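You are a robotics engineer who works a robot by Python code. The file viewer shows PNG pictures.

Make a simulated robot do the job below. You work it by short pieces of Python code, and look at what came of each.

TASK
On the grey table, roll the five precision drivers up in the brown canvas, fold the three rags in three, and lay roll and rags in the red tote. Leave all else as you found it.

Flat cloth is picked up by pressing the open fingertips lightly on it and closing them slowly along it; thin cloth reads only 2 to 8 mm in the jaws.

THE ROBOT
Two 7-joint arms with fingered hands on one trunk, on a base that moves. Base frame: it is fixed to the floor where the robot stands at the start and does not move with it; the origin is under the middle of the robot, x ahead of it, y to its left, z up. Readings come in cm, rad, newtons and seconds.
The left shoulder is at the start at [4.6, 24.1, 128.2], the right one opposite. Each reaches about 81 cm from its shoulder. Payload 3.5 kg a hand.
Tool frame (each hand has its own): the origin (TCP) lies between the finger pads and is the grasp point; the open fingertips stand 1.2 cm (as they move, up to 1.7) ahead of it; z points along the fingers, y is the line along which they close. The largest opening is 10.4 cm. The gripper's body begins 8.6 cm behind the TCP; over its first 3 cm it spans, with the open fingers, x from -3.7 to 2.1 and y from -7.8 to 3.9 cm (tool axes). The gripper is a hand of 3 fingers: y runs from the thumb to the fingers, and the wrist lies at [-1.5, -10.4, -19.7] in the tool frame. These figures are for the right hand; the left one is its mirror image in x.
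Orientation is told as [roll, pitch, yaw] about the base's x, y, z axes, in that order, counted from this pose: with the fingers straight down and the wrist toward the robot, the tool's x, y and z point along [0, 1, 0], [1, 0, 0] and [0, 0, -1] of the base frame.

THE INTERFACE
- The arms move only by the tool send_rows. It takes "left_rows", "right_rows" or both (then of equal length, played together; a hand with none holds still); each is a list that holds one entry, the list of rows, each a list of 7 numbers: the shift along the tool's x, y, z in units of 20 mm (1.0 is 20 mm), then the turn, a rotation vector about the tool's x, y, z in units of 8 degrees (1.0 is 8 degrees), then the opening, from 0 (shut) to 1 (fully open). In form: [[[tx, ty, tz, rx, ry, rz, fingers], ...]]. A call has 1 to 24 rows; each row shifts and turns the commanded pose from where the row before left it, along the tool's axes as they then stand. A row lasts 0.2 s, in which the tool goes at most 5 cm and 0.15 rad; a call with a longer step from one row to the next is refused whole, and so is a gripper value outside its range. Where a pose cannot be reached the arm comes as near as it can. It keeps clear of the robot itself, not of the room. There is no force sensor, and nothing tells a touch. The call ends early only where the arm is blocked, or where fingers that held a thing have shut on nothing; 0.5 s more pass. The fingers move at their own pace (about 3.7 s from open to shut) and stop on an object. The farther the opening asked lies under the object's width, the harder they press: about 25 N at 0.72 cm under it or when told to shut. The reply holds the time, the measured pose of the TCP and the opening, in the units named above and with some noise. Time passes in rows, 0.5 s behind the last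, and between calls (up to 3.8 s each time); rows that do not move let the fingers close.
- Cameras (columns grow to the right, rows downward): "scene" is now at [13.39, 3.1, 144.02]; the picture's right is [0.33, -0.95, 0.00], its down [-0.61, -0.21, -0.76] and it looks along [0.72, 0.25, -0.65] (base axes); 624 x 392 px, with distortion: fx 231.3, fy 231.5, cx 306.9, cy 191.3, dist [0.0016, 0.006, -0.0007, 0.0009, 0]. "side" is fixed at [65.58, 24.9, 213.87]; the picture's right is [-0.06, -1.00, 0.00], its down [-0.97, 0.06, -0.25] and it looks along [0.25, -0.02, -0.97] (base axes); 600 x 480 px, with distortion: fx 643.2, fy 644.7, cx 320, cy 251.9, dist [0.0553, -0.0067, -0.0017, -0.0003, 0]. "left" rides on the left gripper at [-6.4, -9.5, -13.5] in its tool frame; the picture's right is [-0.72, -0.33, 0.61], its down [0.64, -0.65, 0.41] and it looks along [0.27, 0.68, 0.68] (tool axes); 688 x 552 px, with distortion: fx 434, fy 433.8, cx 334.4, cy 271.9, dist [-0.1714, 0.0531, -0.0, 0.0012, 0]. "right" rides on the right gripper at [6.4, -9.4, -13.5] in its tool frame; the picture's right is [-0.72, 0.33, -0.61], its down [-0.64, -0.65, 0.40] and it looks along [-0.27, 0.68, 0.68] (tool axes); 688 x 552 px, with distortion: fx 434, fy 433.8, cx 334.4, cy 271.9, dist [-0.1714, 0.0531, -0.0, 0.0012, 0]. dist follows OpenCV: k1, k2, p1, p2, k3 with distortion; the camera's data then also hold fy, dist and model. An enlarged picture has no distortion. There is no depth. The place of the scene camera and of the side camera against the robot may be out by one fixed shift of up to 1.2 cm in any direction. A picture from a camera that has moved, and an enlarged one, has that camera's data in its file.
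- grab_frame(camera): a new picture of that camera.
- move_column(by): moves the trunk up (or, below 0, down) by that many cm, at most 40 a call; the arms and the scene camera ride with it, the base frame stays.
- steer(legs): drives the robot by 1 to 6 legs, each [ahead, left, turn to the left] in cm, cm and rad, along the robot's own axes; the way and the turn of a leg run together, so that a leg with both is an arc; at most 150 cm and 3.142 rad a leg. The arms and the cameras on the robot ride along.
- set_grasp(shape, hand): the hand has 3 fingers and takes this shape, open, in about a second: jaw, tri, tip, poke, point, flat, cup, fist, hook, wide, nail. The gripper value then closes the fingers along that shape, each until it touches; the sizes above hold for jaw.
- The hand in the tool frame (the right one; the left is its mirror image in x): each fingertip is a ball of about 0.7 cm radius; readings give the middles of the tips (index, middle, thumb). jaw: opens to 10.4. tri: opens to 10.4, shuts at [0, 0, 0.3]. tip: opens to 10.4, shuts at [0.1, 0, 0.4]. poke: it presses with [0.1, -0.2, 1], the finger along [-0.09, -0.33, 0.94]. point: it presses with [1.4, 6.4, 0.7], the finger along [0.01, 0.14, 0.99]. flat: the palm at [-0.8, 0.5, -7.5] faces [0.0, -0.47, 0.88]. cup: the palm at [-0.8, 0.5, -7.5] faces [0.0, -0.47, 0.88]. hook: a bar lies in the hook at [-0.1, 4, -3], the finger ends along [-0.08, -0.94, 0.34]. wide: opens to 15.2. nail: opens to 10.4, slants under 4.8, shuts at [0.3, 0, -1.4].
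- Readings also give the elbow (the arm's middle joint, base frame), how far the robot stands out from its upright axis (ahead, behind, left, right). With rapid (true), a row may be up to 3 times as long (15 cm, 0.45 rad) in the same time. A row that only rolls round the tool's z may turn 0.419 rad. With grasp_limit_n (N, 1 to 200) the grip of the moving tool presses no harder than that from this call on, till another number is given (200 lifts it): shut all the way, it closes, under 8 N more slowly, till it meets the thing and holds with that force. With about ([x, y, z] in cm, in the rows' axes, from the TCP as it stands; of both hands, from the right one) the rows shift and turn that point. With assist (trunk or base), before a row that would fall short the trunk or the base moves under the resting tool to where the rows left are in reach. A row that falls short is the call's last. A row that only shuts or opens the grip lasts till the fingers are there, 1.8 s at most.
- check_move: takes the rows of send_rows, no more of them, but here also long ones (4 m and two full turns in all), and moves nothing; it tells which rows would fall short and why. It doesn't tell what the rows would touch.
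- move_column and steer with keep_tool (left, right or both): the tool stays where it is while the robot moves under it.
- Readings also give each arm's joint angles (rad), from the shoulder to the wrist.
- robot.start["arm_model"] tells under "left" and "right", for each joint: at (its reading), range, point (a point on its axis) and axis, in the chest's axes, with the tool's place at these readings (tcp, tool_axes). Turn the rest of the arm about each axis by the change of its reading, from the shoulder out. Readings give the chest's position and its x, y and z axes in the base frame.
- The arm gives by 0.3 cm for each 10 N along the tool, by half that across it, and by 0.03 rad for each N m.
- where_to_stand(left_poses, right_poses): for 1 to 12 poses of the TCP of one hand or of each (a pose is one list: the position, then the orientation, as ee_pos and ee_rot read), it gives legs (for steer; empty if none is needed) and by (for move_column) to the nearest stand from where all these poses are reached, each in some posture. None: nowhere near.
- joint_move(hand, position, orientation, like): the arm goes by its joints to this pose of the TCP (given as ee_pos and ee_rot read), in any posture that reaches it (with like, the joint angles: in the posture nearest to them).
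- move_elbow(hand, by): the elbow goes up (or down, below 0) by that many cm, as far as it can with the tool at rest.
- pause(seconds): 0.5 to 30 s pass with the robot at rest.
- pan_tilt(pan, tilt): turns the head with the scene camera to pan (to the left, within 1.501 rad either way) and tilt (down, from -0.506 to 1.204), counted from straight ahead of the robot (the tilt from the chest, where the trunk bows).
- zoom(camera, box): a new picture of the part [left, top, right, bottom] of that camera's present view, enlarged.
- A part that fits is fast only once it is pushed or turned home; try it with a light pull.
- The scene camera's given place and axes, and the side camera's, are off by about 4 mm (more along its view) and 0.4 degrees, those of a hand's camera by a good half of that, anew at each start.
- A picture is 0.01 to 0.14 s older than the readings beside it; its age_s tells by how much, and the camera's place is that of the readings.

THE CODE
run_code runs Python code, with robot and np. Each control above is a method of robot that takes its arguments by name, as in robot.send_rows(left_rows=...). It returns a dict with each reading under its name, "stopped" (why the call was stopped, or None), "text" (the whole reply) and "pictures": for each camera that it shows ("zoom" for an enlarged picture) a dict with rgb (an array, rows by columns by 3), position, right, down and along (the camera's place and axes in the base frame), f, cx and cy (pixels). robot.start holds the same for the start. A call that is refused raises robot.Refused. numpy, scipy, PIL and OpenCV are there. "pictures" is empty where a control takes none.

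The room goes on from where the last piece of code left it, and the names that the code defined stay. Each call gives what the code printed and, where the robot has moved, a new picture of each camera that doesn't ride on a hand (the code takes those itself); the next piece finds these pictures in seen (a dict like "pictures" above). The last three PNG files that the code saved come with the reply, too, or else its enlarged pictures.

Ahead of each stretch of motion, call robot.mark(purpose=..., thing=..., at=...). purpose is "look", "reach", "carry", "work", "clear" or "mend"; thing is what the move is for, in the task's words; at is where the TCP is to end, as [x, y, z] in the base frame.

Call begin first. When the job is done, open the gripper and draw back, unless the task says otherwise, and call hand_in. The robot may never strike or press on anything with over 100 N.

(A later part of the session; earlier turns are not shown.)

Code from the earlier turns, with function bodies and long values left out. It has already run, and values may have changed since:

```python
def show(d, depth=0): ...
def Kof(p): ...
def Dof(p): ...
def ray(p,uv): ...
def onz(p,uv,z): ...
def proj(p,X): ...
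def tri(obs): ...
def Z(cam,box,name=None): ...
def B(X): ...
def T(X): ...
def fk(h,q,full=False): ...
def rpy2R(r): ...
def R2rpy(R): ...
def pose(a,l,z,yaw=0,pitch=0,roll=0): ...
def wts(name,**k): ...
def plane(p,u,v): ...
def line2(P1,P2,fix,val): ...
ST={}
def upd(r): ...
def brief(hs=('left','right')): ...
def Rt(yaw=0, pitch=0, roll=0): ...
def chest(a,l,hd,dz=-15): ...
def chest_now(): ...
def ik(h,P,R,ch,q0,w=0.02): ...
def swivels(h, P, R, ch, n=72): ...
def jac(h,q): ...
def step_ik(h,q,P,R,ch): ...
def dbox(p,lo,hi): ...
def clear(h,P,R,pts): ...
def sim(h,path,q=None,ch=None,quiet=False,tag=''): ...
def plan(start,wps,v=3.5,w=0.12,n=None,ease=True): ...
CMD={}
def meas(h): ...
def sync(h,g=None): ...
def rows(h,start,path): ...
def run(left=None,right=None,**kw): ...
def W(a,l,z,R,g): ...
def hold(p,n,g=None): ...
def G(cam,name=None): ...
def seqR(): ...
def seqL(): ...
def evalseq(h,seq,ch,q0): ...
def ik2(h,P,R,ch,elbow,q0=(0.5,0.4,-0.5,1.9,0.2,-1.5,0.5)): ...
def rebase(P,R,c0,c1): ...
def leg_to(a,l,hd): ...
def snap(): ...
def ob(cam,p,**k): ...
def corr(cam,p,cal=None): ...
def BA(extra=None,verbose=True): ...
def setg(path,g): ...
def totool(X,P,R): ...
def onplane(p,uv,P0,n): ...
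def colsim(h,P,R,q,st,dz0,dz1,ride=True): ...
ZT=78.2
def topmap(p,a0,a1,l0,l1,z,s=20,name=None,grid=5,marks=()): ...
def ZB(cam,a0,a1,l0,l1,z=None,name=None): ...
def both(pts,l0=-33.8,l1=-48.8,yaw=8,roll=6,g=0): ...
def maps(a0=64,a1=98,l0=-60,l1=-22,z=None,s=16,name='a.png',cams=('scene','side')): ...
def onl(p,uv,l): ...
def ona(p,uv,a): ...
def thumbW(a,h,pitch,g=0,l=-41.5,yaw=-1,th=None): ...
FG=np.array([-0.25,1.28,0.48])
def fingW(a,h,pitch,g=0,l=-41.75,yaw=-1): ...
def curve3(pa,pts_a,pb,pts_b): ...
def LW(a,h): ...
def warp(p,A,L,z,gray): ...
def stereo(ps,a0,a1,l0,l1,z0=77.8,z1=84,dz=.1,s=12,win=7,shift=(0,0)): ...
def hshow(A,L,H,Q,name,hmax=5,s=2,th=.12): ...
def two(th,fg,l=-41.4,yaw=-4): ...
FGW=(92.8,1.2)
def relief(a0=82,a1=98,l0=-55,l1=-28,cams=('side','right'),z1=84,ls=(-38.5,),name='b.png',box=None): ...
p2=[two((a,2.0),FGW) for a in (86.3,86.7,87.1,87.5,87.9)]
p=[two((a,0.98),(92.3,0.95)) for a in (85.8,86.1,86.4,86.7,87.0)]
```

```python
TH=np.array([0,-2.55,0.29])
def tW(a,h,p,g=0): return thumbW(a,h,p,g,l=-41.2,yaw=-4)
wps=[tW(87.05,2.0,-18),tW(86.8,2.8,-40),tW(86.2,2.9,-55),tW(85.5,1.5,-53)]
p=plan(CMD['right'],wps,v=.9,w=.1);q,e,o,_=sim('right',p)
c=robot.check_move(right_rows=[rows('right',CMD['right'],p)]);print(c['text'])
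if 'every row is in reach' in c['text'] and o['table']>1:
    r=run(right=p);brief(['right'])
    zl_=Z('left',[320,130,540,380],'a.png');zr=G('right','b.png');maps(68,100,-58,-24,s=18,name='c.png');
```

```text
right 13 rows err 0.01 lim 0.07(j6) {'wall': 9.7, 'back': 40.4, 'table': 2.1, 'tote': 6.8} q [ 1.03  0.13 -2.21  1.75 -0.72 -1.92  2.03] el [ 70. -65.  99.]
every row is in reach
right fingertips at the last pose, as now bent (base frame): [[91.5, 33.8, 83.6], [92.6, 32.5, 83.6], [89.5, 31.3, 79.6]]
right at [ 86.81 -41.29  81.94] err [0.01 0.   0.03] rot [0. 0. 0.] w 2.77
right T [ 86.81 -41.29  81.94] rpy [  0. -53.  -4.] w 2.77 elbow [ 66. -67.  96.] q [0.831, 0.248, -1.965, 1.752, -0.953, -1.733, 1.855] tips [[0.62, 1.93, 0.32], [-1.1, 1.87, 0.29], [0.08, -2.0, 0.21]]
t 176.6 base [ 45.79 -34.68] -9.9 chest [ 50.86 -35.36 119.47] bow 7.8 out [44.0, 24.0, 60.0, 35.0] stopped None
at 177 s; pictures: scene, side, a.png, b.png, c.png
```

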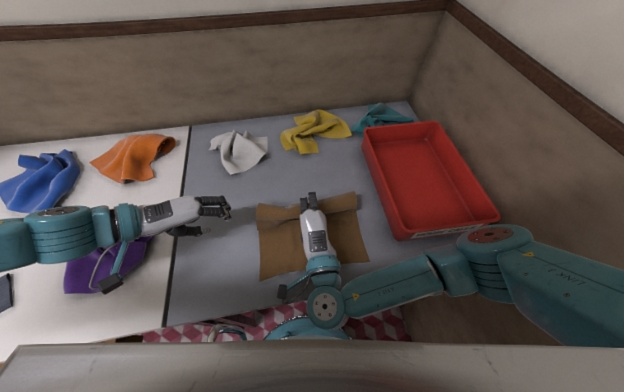

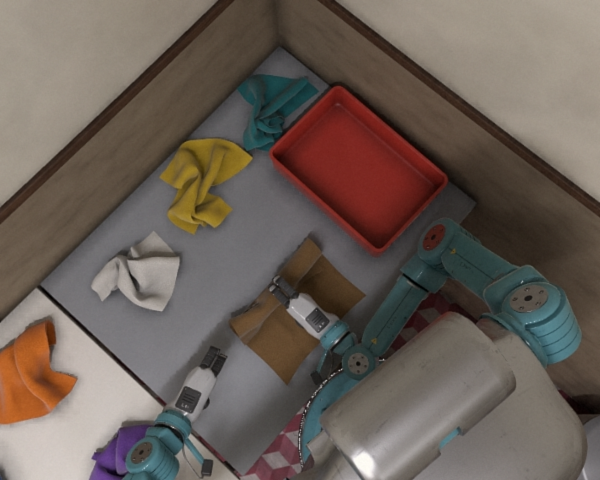

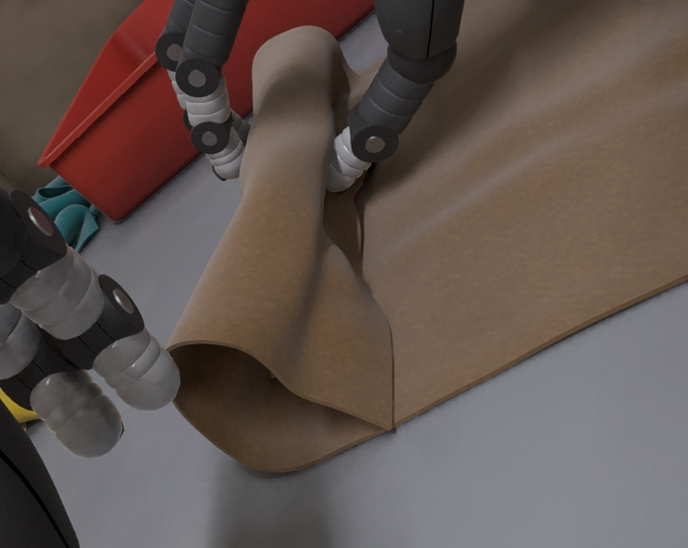

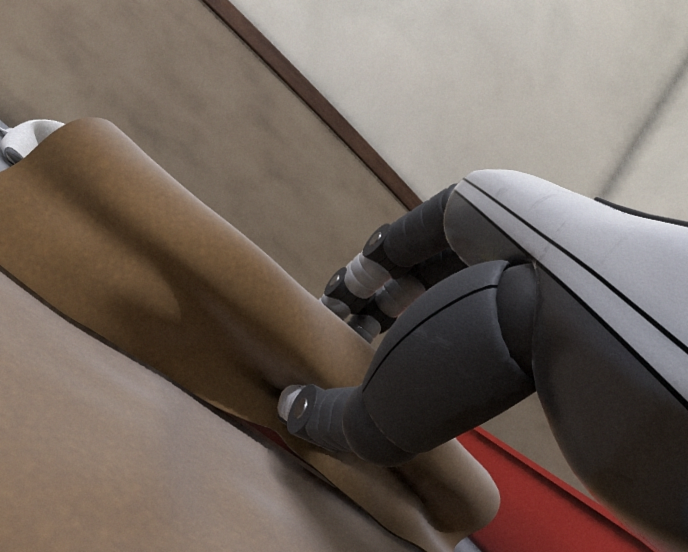

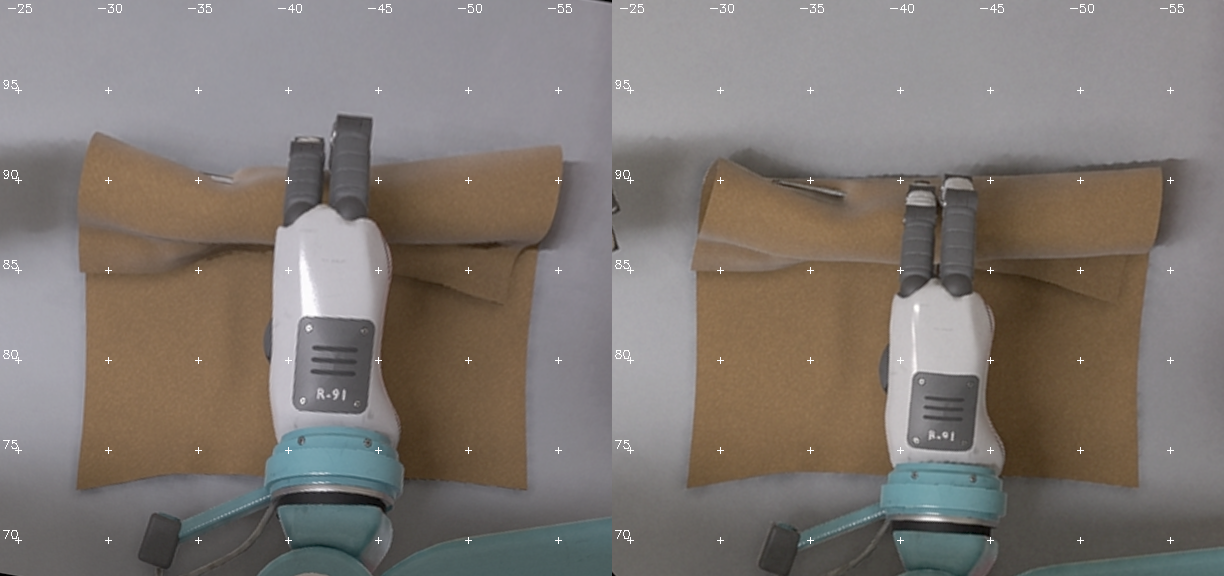

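```python
TH=np.array([0,-2.0,0.21])
def two4(th,fg): return two(th,fg,l=-41.3,yaw=-3)
p=plan(CMD['right'],[tW(85.0,1.7,-53),tW(84.0,1.15,-51)],v=.7,ease=False)
p2=[two4((83.2,1.15),(86.2,4.15)),two4((82.2,1.3),(85.7,4.0)),two4((81.2,1.6),(85.2,3.8)),two4((80.1,2.0),(84.7,3.6)),two4((79.1,2.4),(84.2,3.4))]
for x in p2: print(x[0],np.degrees(R2rpy(x[1])).round(0),round(x[2],2))
q,e,o,_=sim('right',p+p2)
c=robot.check_move(right_rows=[rows('right',CMD['right'],p+p2)]);print(c['text'])
if 'every row is in reach' in c['text'] and o['table']>1:
    robot.mark(purpose='work',thing='brown canvas',at=B(p2[-1][0]).tolist())
    r=run(right=p+p2);brief(['right'])
    zl_=Z('left',[350,100,570,380],'a.png');zr=G('right','b.png');maps(68,100,-58,-24,s=18,name='c.png');
```

```text
[ 84.45 -41.29  81.09] [ -0. -46.  -3.] 2.79
[ 83.73 -41.29  81.12] [ -0. -39.  -3.] 2.97
[ 83.03 -41.29  81.2 ] [ -0. -30.  -3.] 3.12
[ 82.28 -41.29  81.33] [  0. -20.  -3.] 3.42
[ 81.58 -41.3   81.44] [  0. -12.  -3.] 3.75
 right 8 rows err 0.01 lim 0.26(j6) {'wall': 8.8, 'back': 50.6, 'table': 1.7, 'tote': 7.4} q [ 0.87  0.34 -1.66  2.15 -0.16 -1.73  1.54] el [ 66. -70.  97.]
right hand would fall short: row 7, 8 (row 7: the arm would meet the robot's body; short by 0.6 cm and 0.14 rad; another posture of the arm reaches the last pose; with assist the robot looks for a place from which the rows are in reach)
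right fingertips at the last pose, as now bent (base frame): [[87.9, 30.2, 81.6], [89.0, 28.9, 81.6], [85.5, 27.2, 80.9]]
at 177 s; pictures: scene, side
```

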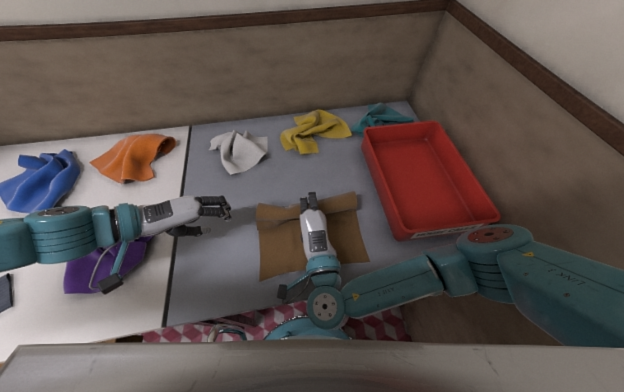

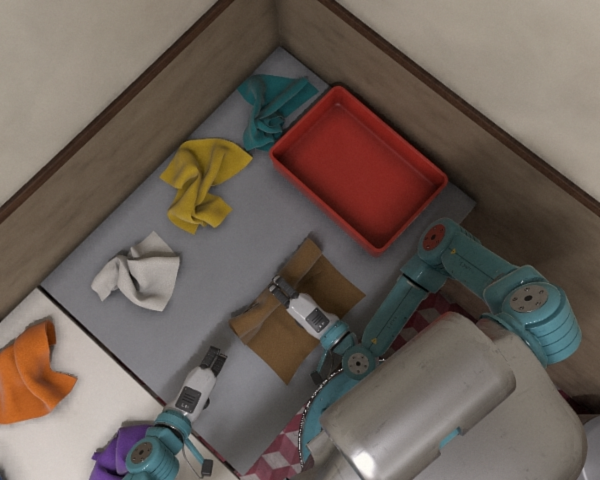

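```python
keep=dict(CMD)
r=upd(robot.steer(legs=[leg_to(39.5,-34,-10)],keep_tool='both'));brief();sync('left');sync('right',0)
p=plan(CMD['right'],[tW(85.0,1.7,-53),tW(84.0,1.15,-51)],v=.7,ease=False)
q,e,o,_=sim('right',p+p2)
c=robot.check_move(right_rows=[rows('right',CMD['right'],p+p2)]);print(c['text'])
if 'every row is in reach' in c['text'] and o['table']>1:
    robot.mark(purpose='work',thing='brown canvas',at=B(p2[-1][0]).tolist())
    r=run(right=p+p2);brief(['right'])
    zl_=Z('left',[350,100,570,380],'a.png');zr=G('right','b.png');maps(68,100,-58,-24,s=18,name='c.png');
```

```text
left T [ 85.09 -21.15  85.55] rpy [  3.  -25.  -72.1] w 3.96 elbow [ 66.  14. 115.] q [1.379, 1.281, -1.927, 2.002, -0.061, 0.164, 1.077] tips [[-0.57, 2.65, 0.38], [1.08, 2.73, 0.35], [0.06, -2.82, 0.3]]
right T [ 86.94 -41.33  81.98] rpy [ -0.  -53.   -4.1] w 2.77 elbow [ 61. -67.  97.] q [0.906, 0.234, -1.892, 1.625, -0.866, -1.581, 1.916] tips [[0.62, 1.93, 0.32], [-1.1, 1.87, 0.29], [0.08, -2.0, 0.21]]
t 179.0 base [ 39.73 -33.47] -10.1 chest [ 44.7  -34.7  119.48] bow 7.8 out [50.0, 24.0, 59.0, 35.0] stopped None
 right 8 rows err 0.02 lim 0.40(j6) {'wall': 9.1, 'back': 50.6, 'table': 1.7, 'tote': 10.0} q [ 0.99  0.33 -1.62  2.   -0.02 -1.57  1.53] el [ 63. -70. 100.]
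every row is in reach
right fingertips at the last pose, as now bent (base frame): [[87.9, 30.2, 81.5], [89.1, 28.9, 81.5], [85.5, 27.2, 80.8]]
Traceback (most recent call last):
  File "code92", line 9, in <module>
    r=run(right=p+p2);brief(['right'])
Refused: row 6 steps farther than a row can; nothing moved
at 179 s; pictures: scene, side
```

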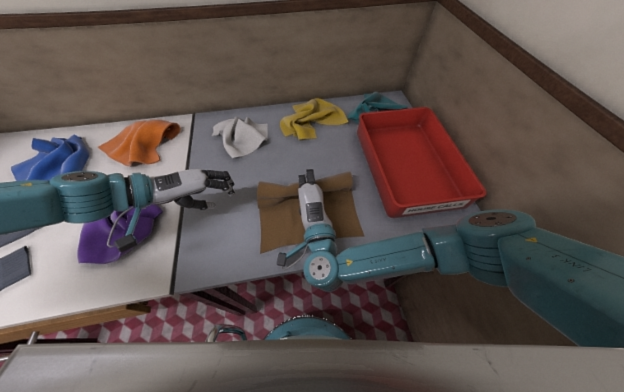

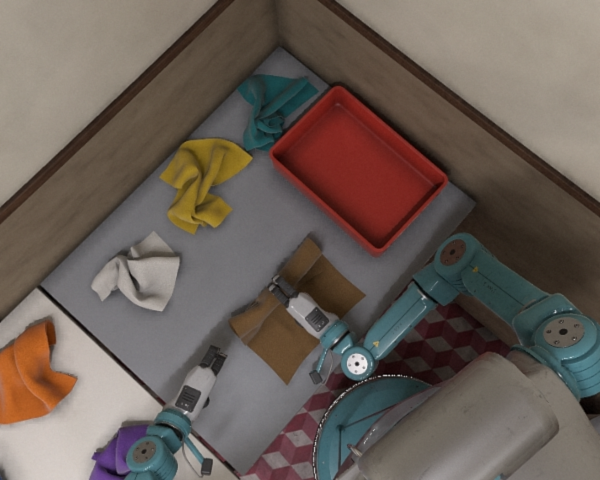

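```python
p3=plan((p[-1][0],p[-1][1],2.6),p2,v=.9,w=.11,ease=False)
r=run(right=p+p3);brief(['right'])
zl_=Z('left',[350,100,570,380],'a.png');zr=G('right','b.png');maps(68,100,-58,-24,s=18,name='c.png');
```

```text
right at [ 81.66 -41.39  81.38] err [ 0.08 -0.1  -0.06] rot [-0.  -0.1  0.1] w 3.74
right T [ 81.66 -41.39  81.38] rpy [  0.  -12.1  -2.9] w 3.74 elbow [ 63. -70. 100.] q [0.984, 0.337, -1.616, 1.995, -0.024, -1.56, 1.527] tips [[0.64, 2.5, 0.45], [-1.07, 2.54, 0.34], [-0.02, -2.58, 0.37]]
t 182.1 base [ 39.71 -33.47] -10.1 chest [ 44.7  -34.71 119.49] bow 7.8 out [48.0, 24.0, 59.0, 37.0] stopped None
at 182 s; pictures: scene, side, a.png, b.png, c.png
```

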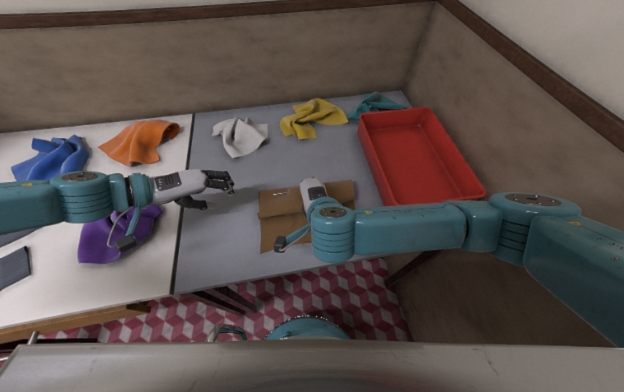

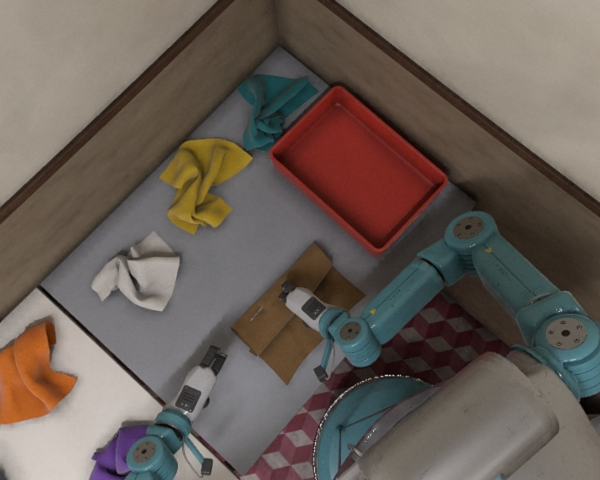

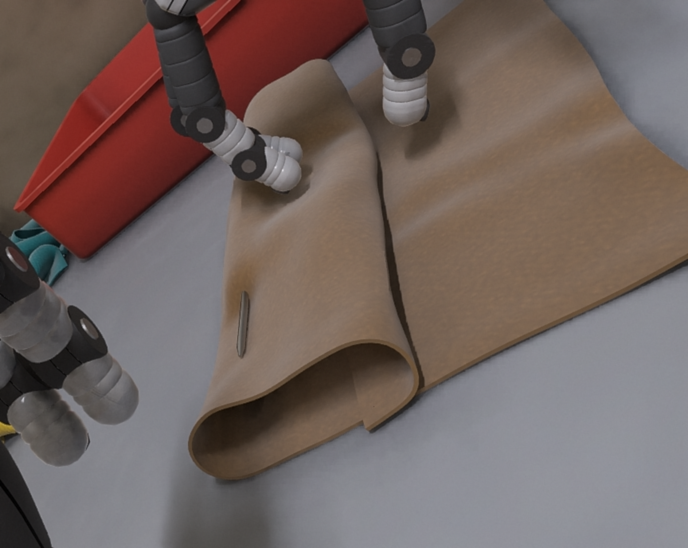

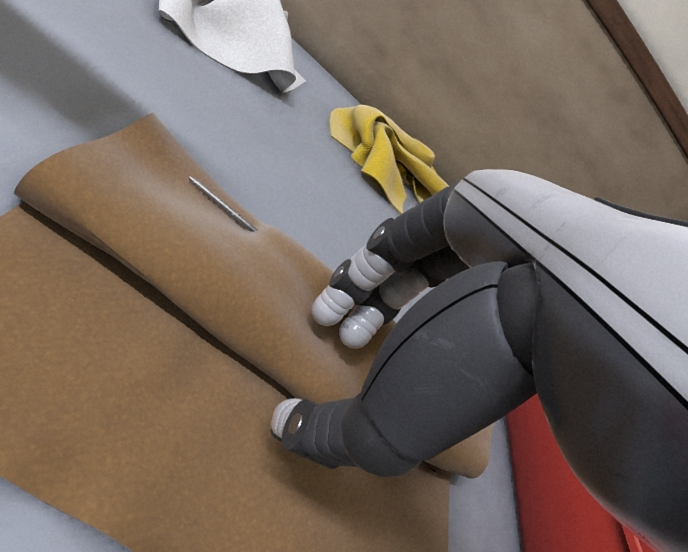

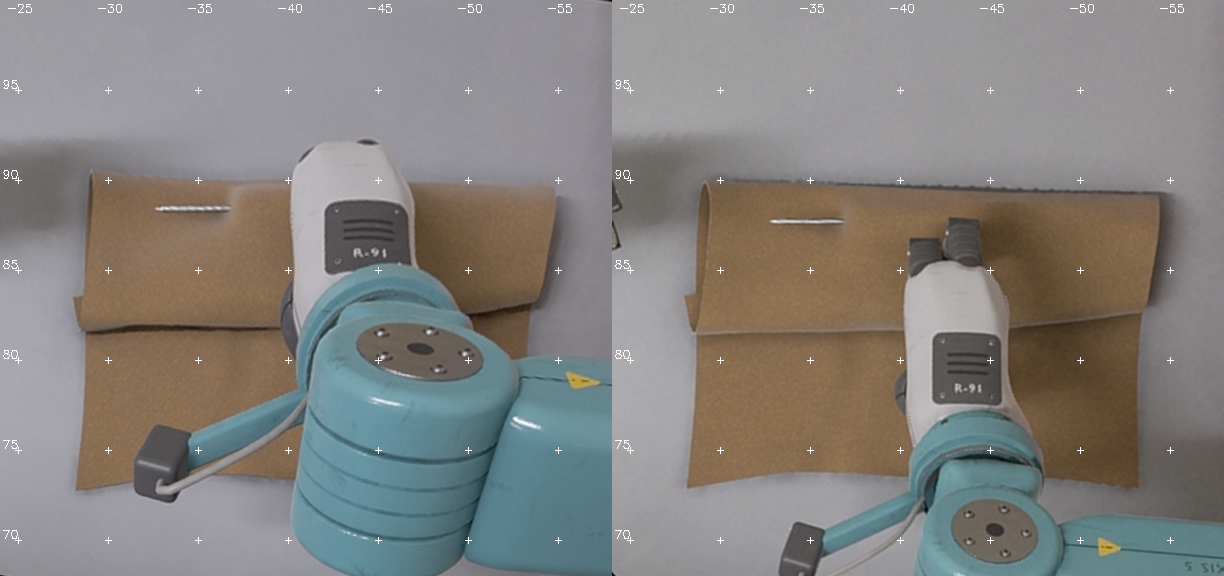

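```python
import inspect
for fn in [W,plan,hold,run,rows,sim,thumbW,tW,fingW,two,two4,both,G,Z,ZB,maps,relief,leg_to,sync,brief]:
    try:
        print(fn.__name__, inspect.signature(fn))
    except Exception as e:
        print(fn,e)
print(brief())
pL=G('left','cur_left'); pR=G('right','cur_right'); pS=G('side','cur_side')
```

```text
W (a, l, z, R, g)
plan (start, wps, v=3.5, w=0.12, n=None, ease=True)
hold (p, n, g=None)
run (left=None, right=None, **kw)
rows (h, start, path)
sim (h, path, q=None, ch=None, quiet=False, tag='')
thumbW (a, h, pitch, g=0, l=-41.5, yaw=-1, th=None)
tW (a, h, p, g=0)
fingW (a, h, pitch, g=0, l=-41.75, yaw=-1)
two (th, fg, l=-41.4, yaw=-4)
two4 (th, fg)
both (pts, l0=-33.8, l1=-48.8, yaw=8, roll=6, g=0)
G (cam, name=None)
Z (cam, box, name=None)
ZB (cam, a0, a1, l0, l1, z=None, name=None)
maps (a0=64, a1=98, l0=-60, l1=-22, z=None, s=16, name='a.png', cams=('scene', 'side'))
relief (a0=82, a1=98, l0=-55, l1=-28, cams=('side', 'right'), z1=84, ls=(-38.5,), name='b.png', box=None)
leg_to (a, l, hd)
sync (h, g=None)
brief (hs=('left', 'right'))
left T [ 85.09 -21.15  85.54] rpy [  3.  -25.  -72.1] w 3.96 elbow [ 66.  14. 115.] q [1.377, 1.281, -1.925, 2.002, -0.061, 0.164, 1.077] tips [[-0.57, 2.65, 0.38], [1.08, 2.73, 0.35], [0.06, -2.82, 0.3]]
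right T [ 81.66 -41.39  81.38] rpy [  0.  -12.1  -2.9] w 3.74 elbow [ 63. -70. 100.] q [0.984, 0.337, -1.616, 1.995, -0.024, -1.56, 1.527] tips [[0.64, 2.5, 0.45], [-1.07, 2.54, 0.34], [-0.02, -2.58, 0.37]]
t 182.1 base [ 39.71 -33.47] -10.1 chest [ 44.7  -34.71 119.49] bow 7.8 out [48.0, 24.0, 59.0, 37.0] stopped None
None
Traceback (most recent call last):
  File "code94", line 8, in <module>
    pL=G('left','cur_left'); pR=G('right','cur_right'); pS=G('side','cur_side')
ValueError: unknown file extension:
at 182 s; pictures: none, as the robot has not moved
```

```python
pL=G('left','a.png'); pR=G('right','b.png'); ZB('side',66,100,-60,-20,name='c.png')
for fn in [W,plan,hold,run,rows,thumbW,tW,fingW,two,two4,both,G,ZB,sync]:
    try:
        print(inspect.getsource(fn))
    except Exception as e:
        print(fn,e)
print(TH,FG)
```

```text
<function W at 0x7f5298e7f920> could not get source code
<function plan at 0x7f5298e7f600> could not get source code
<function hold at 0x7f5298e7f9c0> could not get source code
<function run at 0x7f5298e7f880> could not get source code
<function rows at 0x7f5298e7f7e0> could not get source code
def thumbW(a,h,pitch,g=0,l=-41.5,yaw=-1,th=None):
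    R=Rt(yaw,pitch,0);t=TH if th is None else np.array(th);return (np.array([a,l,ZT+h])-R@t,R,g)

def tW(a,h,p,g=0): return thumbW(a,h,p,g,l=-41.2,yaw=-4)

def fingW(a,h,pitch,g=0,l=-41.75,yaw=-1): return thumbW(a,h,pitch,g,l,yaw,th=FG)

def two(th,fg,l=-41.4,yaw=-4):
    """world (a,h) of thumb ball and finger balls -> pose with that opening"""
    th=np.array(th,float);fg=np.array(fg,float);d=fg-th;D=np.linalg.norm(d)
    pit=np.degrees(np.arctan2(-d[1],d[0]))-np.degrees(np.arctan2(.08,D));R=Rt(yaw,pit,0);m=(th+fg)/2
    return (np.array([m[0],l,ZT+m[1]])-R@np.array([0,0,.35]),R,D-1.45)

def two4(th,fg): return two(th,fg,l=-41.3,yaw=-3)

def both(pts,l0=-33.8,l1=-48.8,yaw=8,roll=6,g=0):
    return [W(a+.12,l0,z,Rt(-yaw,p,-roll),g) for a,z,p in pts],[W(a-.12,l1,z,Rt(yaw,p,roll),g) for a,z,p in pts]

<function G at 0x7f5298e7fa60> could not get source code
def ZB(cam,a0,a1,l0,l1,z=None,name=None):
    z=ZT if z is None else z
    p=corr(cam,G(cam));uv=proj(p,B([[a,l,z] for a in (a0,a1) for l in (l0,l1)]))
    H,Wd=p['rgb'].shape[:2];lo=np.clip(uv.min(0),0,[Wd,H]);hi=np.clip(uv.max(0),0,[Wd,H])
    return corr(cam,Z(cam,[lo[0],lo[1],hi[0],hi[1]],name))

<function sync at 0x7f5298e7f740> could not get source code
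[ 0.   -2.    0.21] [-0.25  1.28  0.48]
at 182 s; pictures: a.png, b.png, c.png
```

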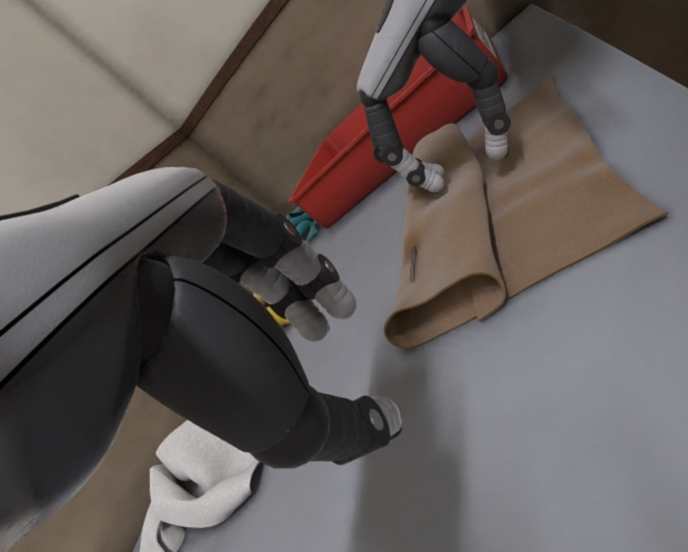

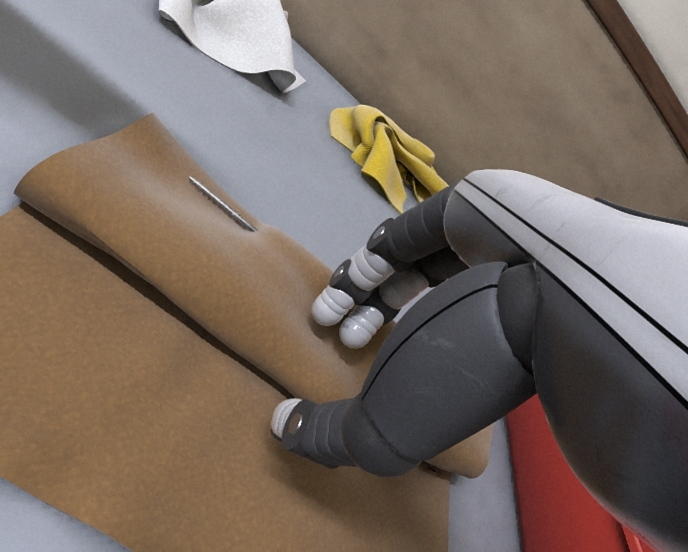

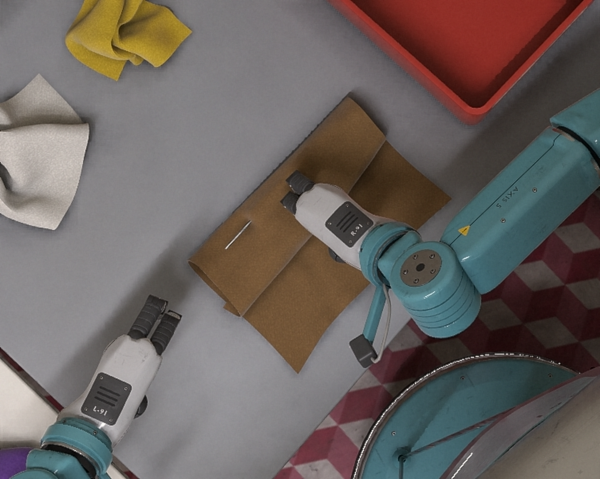

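```python
zL=corr('left',Z('left',[360,220,540,364],'a.png'))
relief(78,92,-55,-27,cams=('side','right'),z1=82.5,ls=(-30,-34,-38,-41),name='b.png')
maps(68,96,-58,-24,name='c.png')
```

```text
-30 92.0:0.2 91.5:0.1 91.0:2.2 90.5:1.5 90.0:1.5 89.5:1.5 86.0:2.2 85.5:2.2 85.0:1.6 84.5:2.4 84.0:2.4 83.5:2.5 83.0:2.5 82.5:2.4 82.0:2.4 81.5:0.8 81.0:0.8 80.5:0.9 80.0:-0.1 79.5:-0.1 79.0:3.3 78.5:3.3
-34 92.0:0.8 91.5:0.8 91.0:2.6 90.5:-0.1 90.0:-0.1 89.5:-0.1 88.0:2.0 87.5:2.0 87.0:2.0 86.5:2.0 86.0:0.1 85.5:0.1 85.0:0.1 84.5:3.8 84.0:2.5 83.5:2.5 83.0:2.5 82.5:2.4 82.0:1.2 81.5:1.2 81.0:1.2 80.5:-0.2 80.0:-0.2 79.5:-0.2 79.0:-0.2 78.5:-0.2
-38 92.0:-0.0 91.5:3.6 90.0:1.3 89.5:1.1 88.5:2.0 88.0:2.0 87.5:2.2 87.0:2.0 86.5:3.6 86.0:3.6 85.5:1.3 85.0:1.3 84.5:2.7 84.0:2.7 83.5:2.7 83.0:2.7 82.5:2.6 82.0:0.7 81.5:0.8 81.0:0.8 80.5:1.0 80.0:-0.1 79.5:-0.1 79.0:-0.1 78.5:-0.1
-41 92.0:0.5 91.5:0.5 91.0:0.6 90.0:1.6 89.5:1.6 89.0:1.6 88.0:-0.2 87.5:3.3 85.0:0.1 80.0:1.3 79.5:4.0 79.0:4.0 78.5:-0.0
at 182 s; pictures: a.png, b.png, c.png
```

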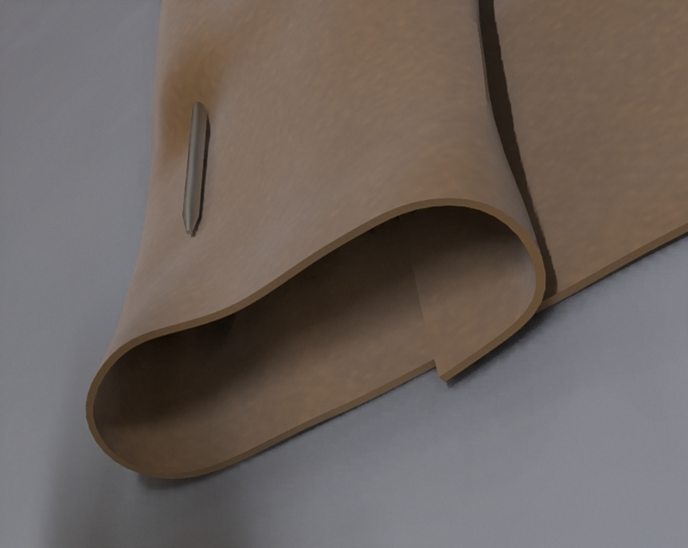

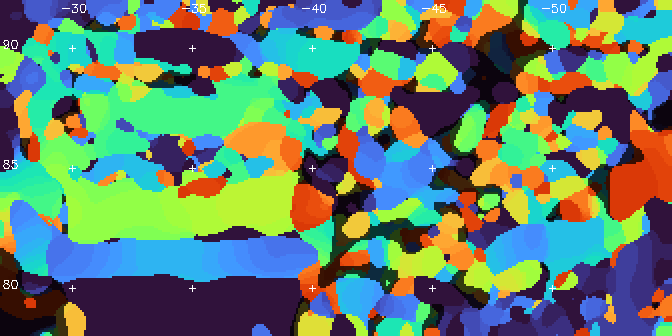

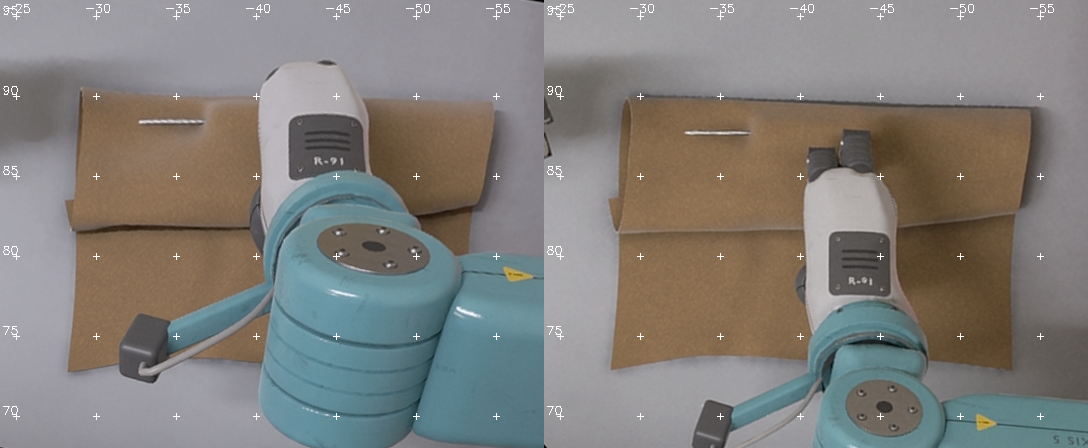

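```python
def tw(th,fg,l=-41.4,yaw=-1): return two(th,fg,l=l,yaw=yaw)
p1=plan(CMD['right'],[tw((79.4,3.0),(86.0,4.3)),tw((80.0,2.7),(90.1,3.7)),tw((80.4,1.17),(90.6,0.97))],v=1.0,w=.08)
print(len(p1),[round(x[2],1) for x in p1])
sim('right',p1)
p2=plan(p1[-1],[tw((82.6,1.15),(90.4,0.97)),tw((84.8,1.15),(90.3,1.0))],v=.3)
print(len(p2)); sim('right',p1+p2)
```

```text
8 [np.float64(4.2), np.float64(5.1), np.float64(6.3), np.float64(7.6), np.float64(8.7), np.float64(8.7), np.float64(8.7), np.float64(8.8)]
 right 8 rows err 0.02 lim 0.45(j6) {'wall': 8.7, 'back': 43.4, 'table': 12.6, 'tote': 11.8} q [ 1.06  0.29 -1.51  1.75  0.33 -1.4   1.35] el [ 65. -69. 102.]
9
 right 17 rows err 0.02 lim 0.45(j6) {'wall': 8.7, 'back': 41.4, 'table': 12.6, 'tote': 11.7} q [ 1.08  0.26 -1.49  1.67  0.35 -1.35  1.31] el [ 66. -68. 102.]
at 182 s; pictures: none, as the robot has not moved
```

```python
pa=plan(CMD['right'],[tw((79.4,3.0),(86.0,4.3)),tw((80.0,2.7),(90.2,3.7))],n=9,ease=False)
pa=[(p,R,min(8.75,3.75+0.6*(i+1))) for i,(p,R,g) in enumerate(pa)]
pb=plan(pa[-1],[tw((80.4,1.17),(90.6,0.97))],n=4)
robot.mark(purpose='reach',thing='brown canvas roll',at=B(pb[-1][0]).tolist())
run(right=pa+pb,grasp_limit_n=9)
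brief(['right'])
pL=G('left','a.png'); pR=G('right','b.png')
for t in ST['right_fingertips'] if 'right_fingertips' in ST else []: print(t)
print([k for k in ST.keys()])
```

```text
right at [ 85.58 -41.42  79.59] err [ 0.08 -0.02 -0.03] rot [0.1 0.  0.1] w 8.58
right T [ 85.58 -41.42  79.59] rpy [ 0.1  0.7 -0.9] w 8.58 elbow [ 65. -69. 102.] q [1.061, 0.286, -1.506, 1.751, 0.326, -1.389, 1.346] tips [[0.56, 5.12, 0.41], [-1.04, 5.0, 0.41], [-0.03, -4.98, 0.32]]
t 185.1 base [ 39.71 -33.47] -10.1 chest [ 44.7  -34.7  119.52] bow 7.8 out [54.0, 24.0, 59.0, 35.0] stopped None
[0.56, 5.12, 0.41]
[-1.04, 5.0, 0.41]
[-0.03, -4.98, 0.32]
['stopped', 'clock', 'left_ee_pos', 'left_ee_rot', 'left_grip_width', 'left_shape', 'left_fingertips', 'left_joint angles', 'left_elbow', 'right_ee_pos', 'right_ee_rot', 'right_grip_width', 'right_shape', 'right_fingertips', 'right_joint angles', 'right_elbow', 'trunk travel left (down, up)', 'robot x, y, heading', 'stands out', 'chest position', 'chest axes', 'head pan, tilt', 'arm_model', "right joints allow a turn about the tool's z of", 'stopped in row 6 (right hand)', "left joints allow a turn about the tool's z of"]
at 185 s; pictures: scene, side, a.png, b.png
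```

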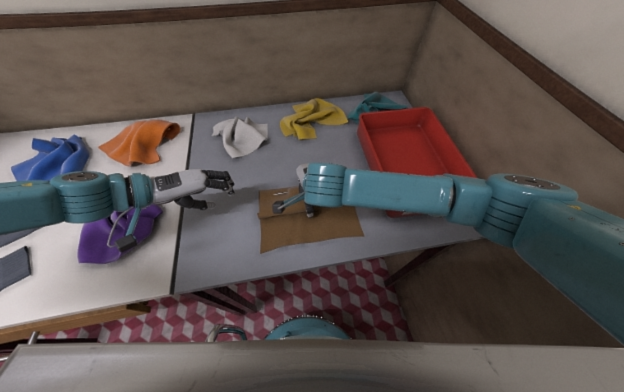

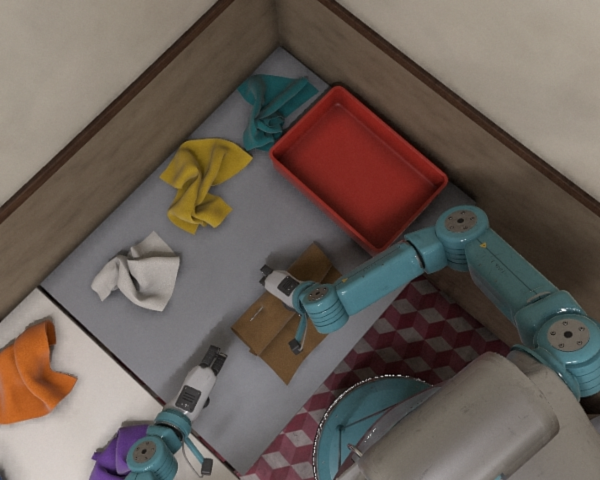

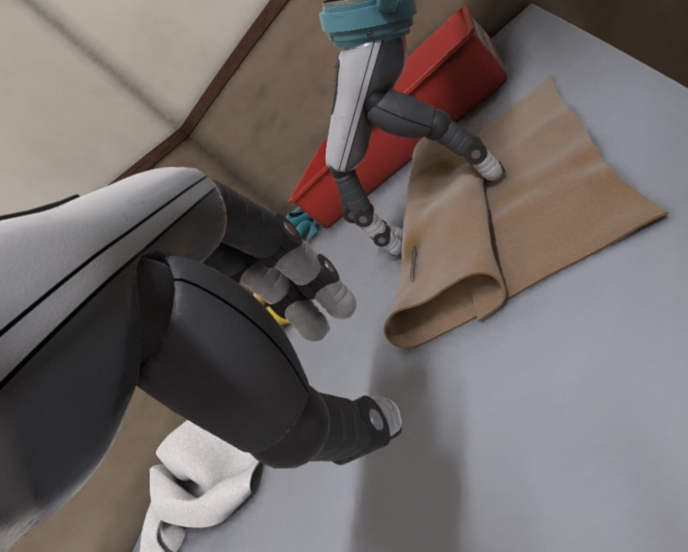

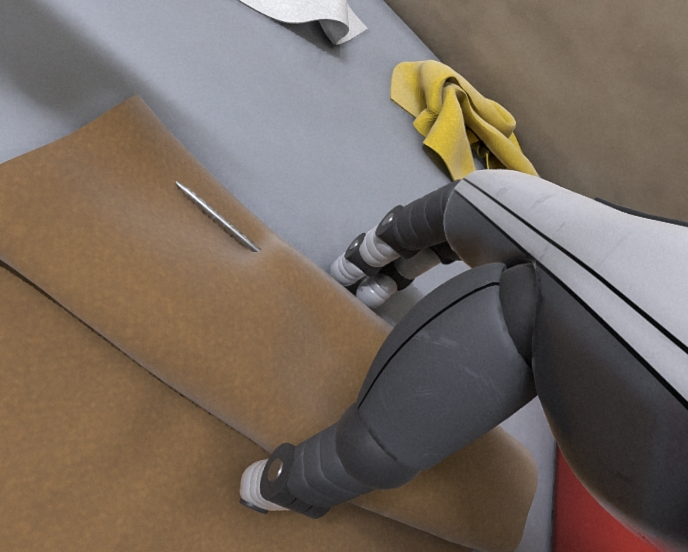

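```python
p2=plan(CMD['right'],[tw((83.1,1.15),(90.25,0.97))],n=8,ease=False)
robot.mark(purpose='work',thing='brown canvas roll',at=B(p2[-1][0]).tolist())
run(right=p2,grasp_limit_n=9)
def balls(h):
    p,R,g=meas(h)[:3]
    return [np.round(p+R@np.array(t)-[0,0,ZT],2).tolist() for t in ST[h+'_fingertips']]
print(balls('right'))
Z('left',[340,110,600,360],'a.png'); pR=G('right','b.png'); maps(68,96,-58,-24,name='c.png')
```

```text
right at [ 86.78 -41.51  79.63] err [ 0.1  -0.11  0.02] rot [ 0.1 -0.2  0.1] w 5.77
Traceback (most recent call last):
  File "code99", line 7, in <module>
    print(balls('right'))
          ~~~~~^^^^^^^^^
  File "code99", line 5, in balls
    p,R,g=meas(h)[:3]
    ^^^^^
ValueError: not enough values to unpack (expected 3, got 2)
at 187 s; pictures: scene, side
```

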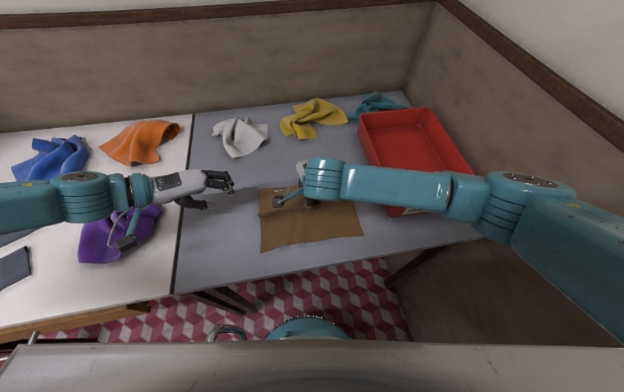

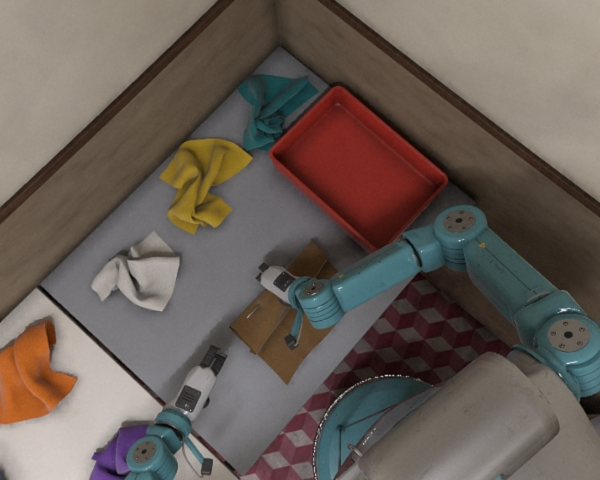

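```python
def balls(h):
    p,R=meas(h)
    return [np.round(p+R@np.array(t)-[0,0,ZT],2).tolist() for t in ST[h+'_fingertips']]
print(balls('right'))
Z('left',[320,110,620,360],'a.png'); pR=G('right','b.png'); maps(68,96,-58,-24,name='c.png')
```

```text
[[90.38, -40.93, 1.0], [90.34, -42.64, 1.0], [83.11, -41.43, 1.14]]
at 188 s; pictures: a.png, b.png, c.png
```

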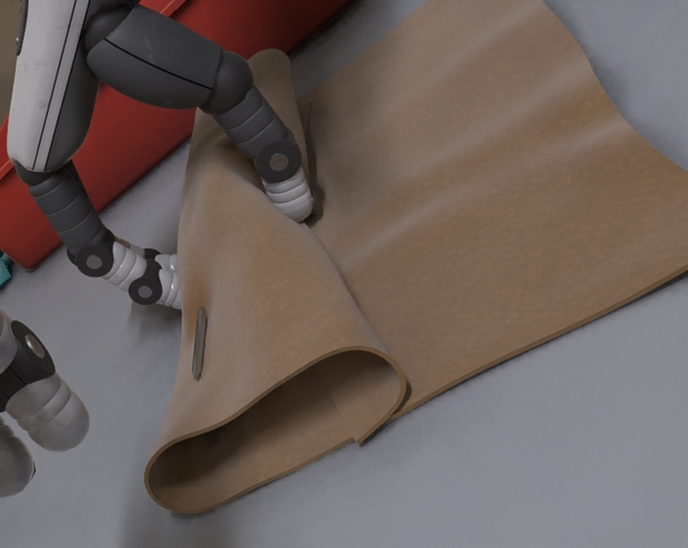

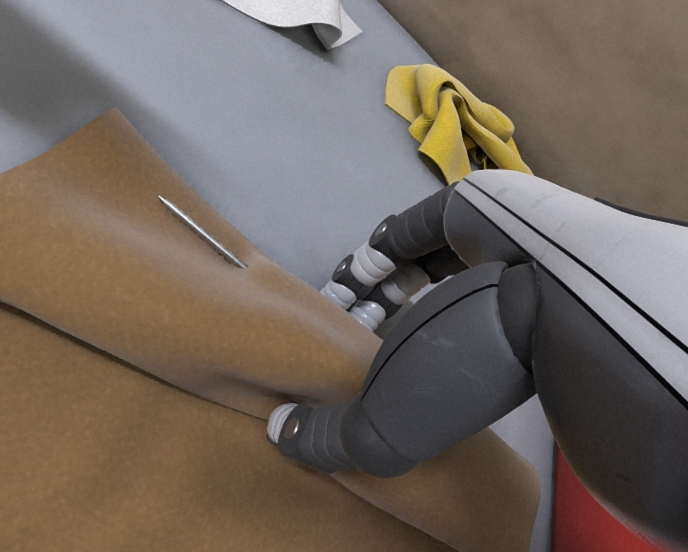

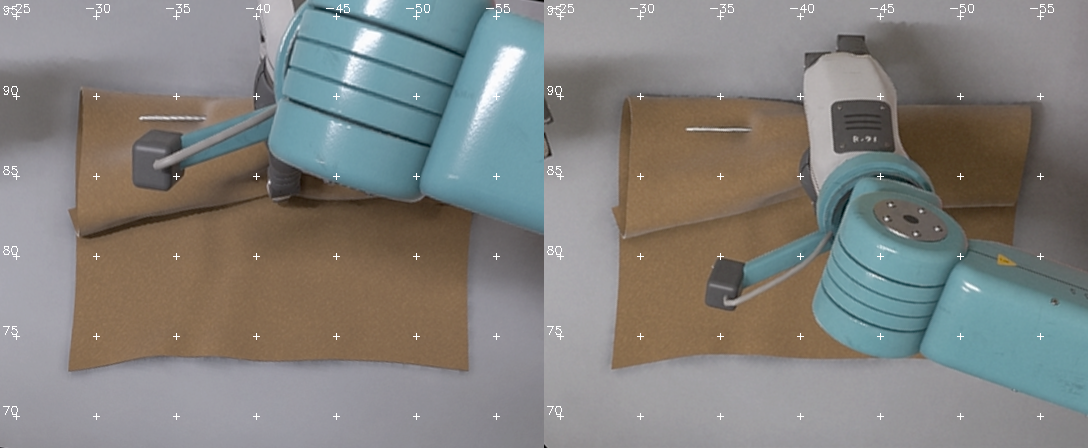

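```python
Z('left',[420,115,530,203],'a.png'); ZB('scene',78,90,-56,-40,name='b.png'); Z('right',[300,380,600,552],'c.png')
```

```text
at 188 s; pictures: a.png, b.png, c.png
```

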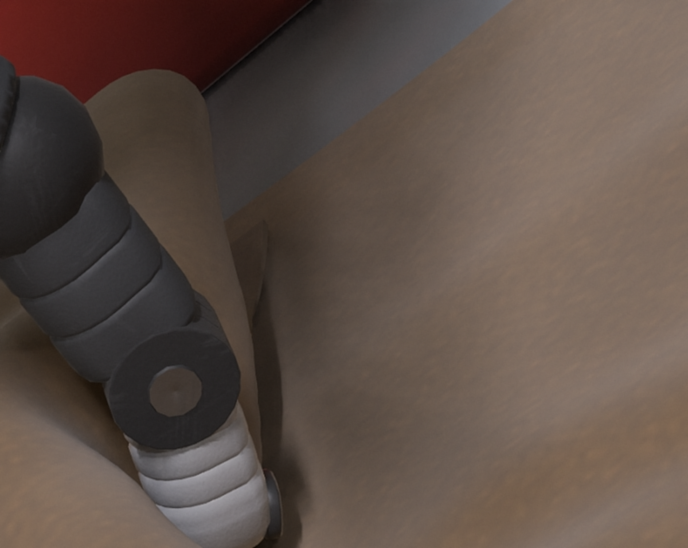

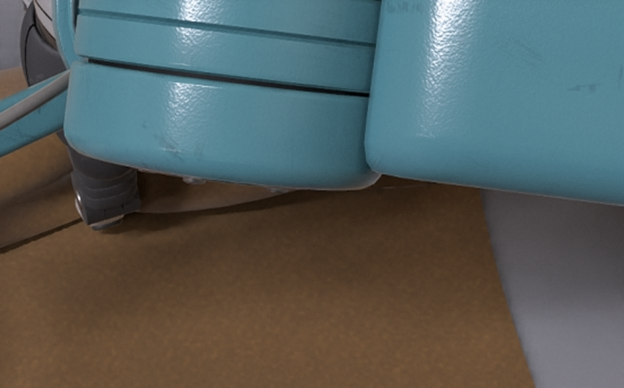

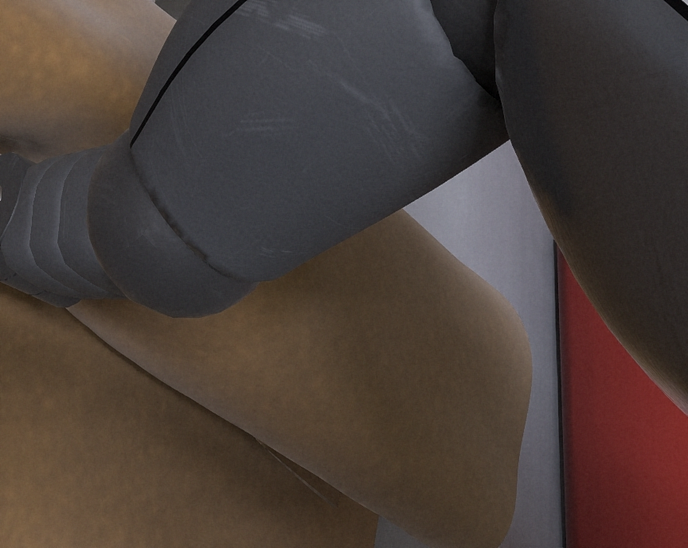

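```python
p2=plan(CMD['right'],[tw((84.7,1.15),(90.15,1.0))],n=6,ease=False)
run(right=p2,grasp_limit_n=9)
print(balls('right'))
Z('left',[320,110,620,360],'a.png'); pR=G('right','b.png'); maps(68,96,-58,-24,name='c.png')
```

```text
right at [ 87.53 -41.51  79.64] err [ 0.1  -0.11  0.02] rot [ 0.1 -0.1  0.1] w 3.4
[[89.8, -40.91, 1.02], [89.91, -42.59, 1.04], [85.6, -41.47, 1.32]]
at 191 s; pictures: scene, side, a.png, b.png, c.png
```

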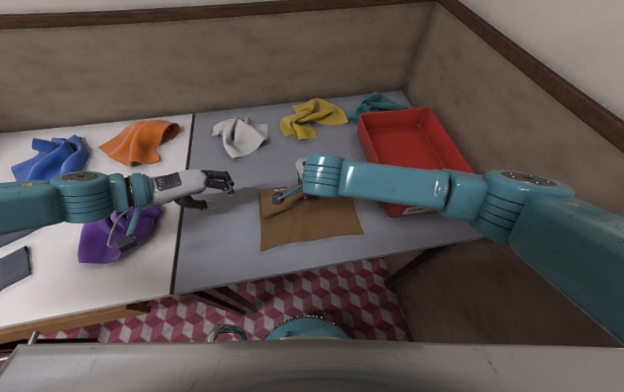

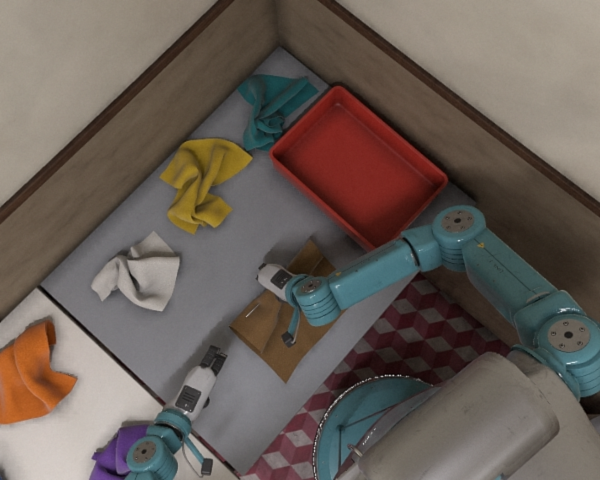

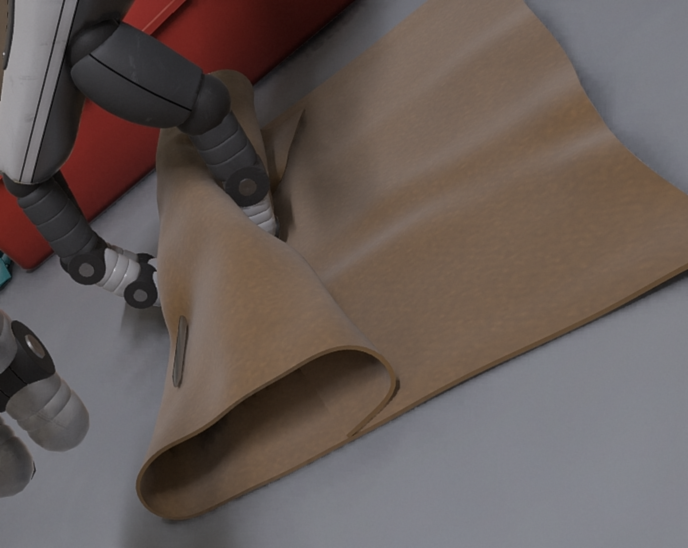

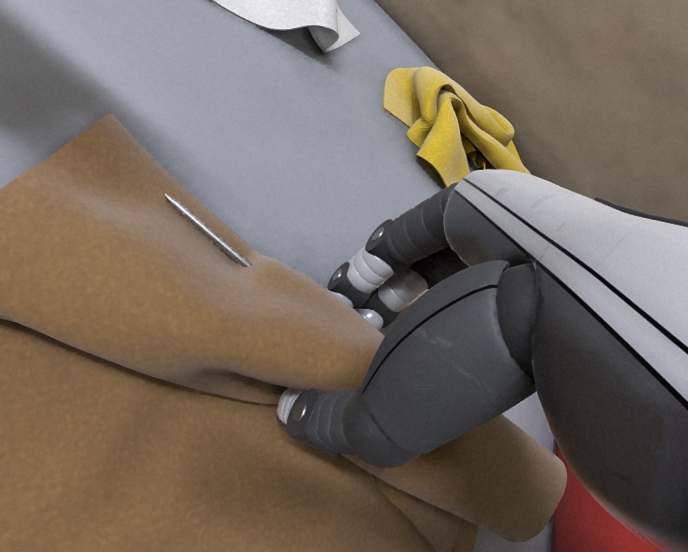

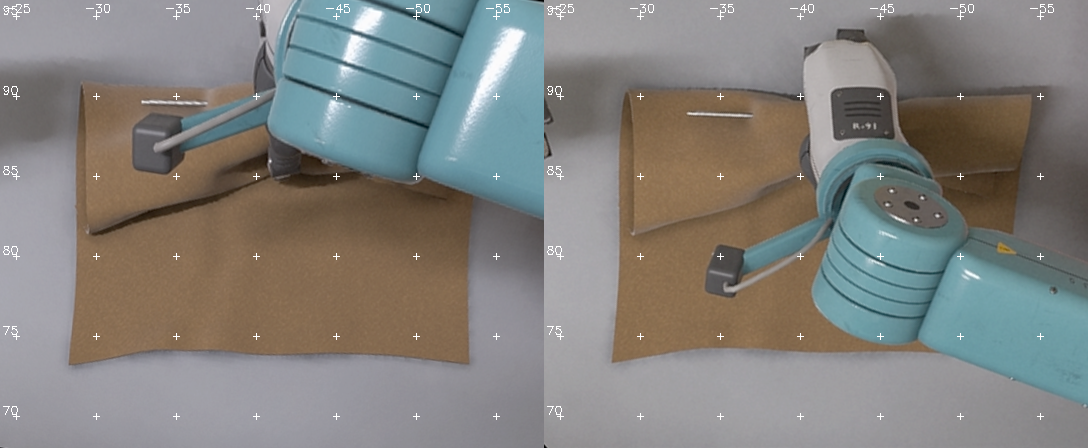

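```python
zL=corr('left',Z('left',[365,225,525,353],'a.png'))
zS=ZB('side',79,93,-41,-26,name='b.png')
zR=corr('right',Z('right',[0,80,340,420],'c.png'))
```

```text
at 192 s; pictures: a.png, b.png, c.png
```

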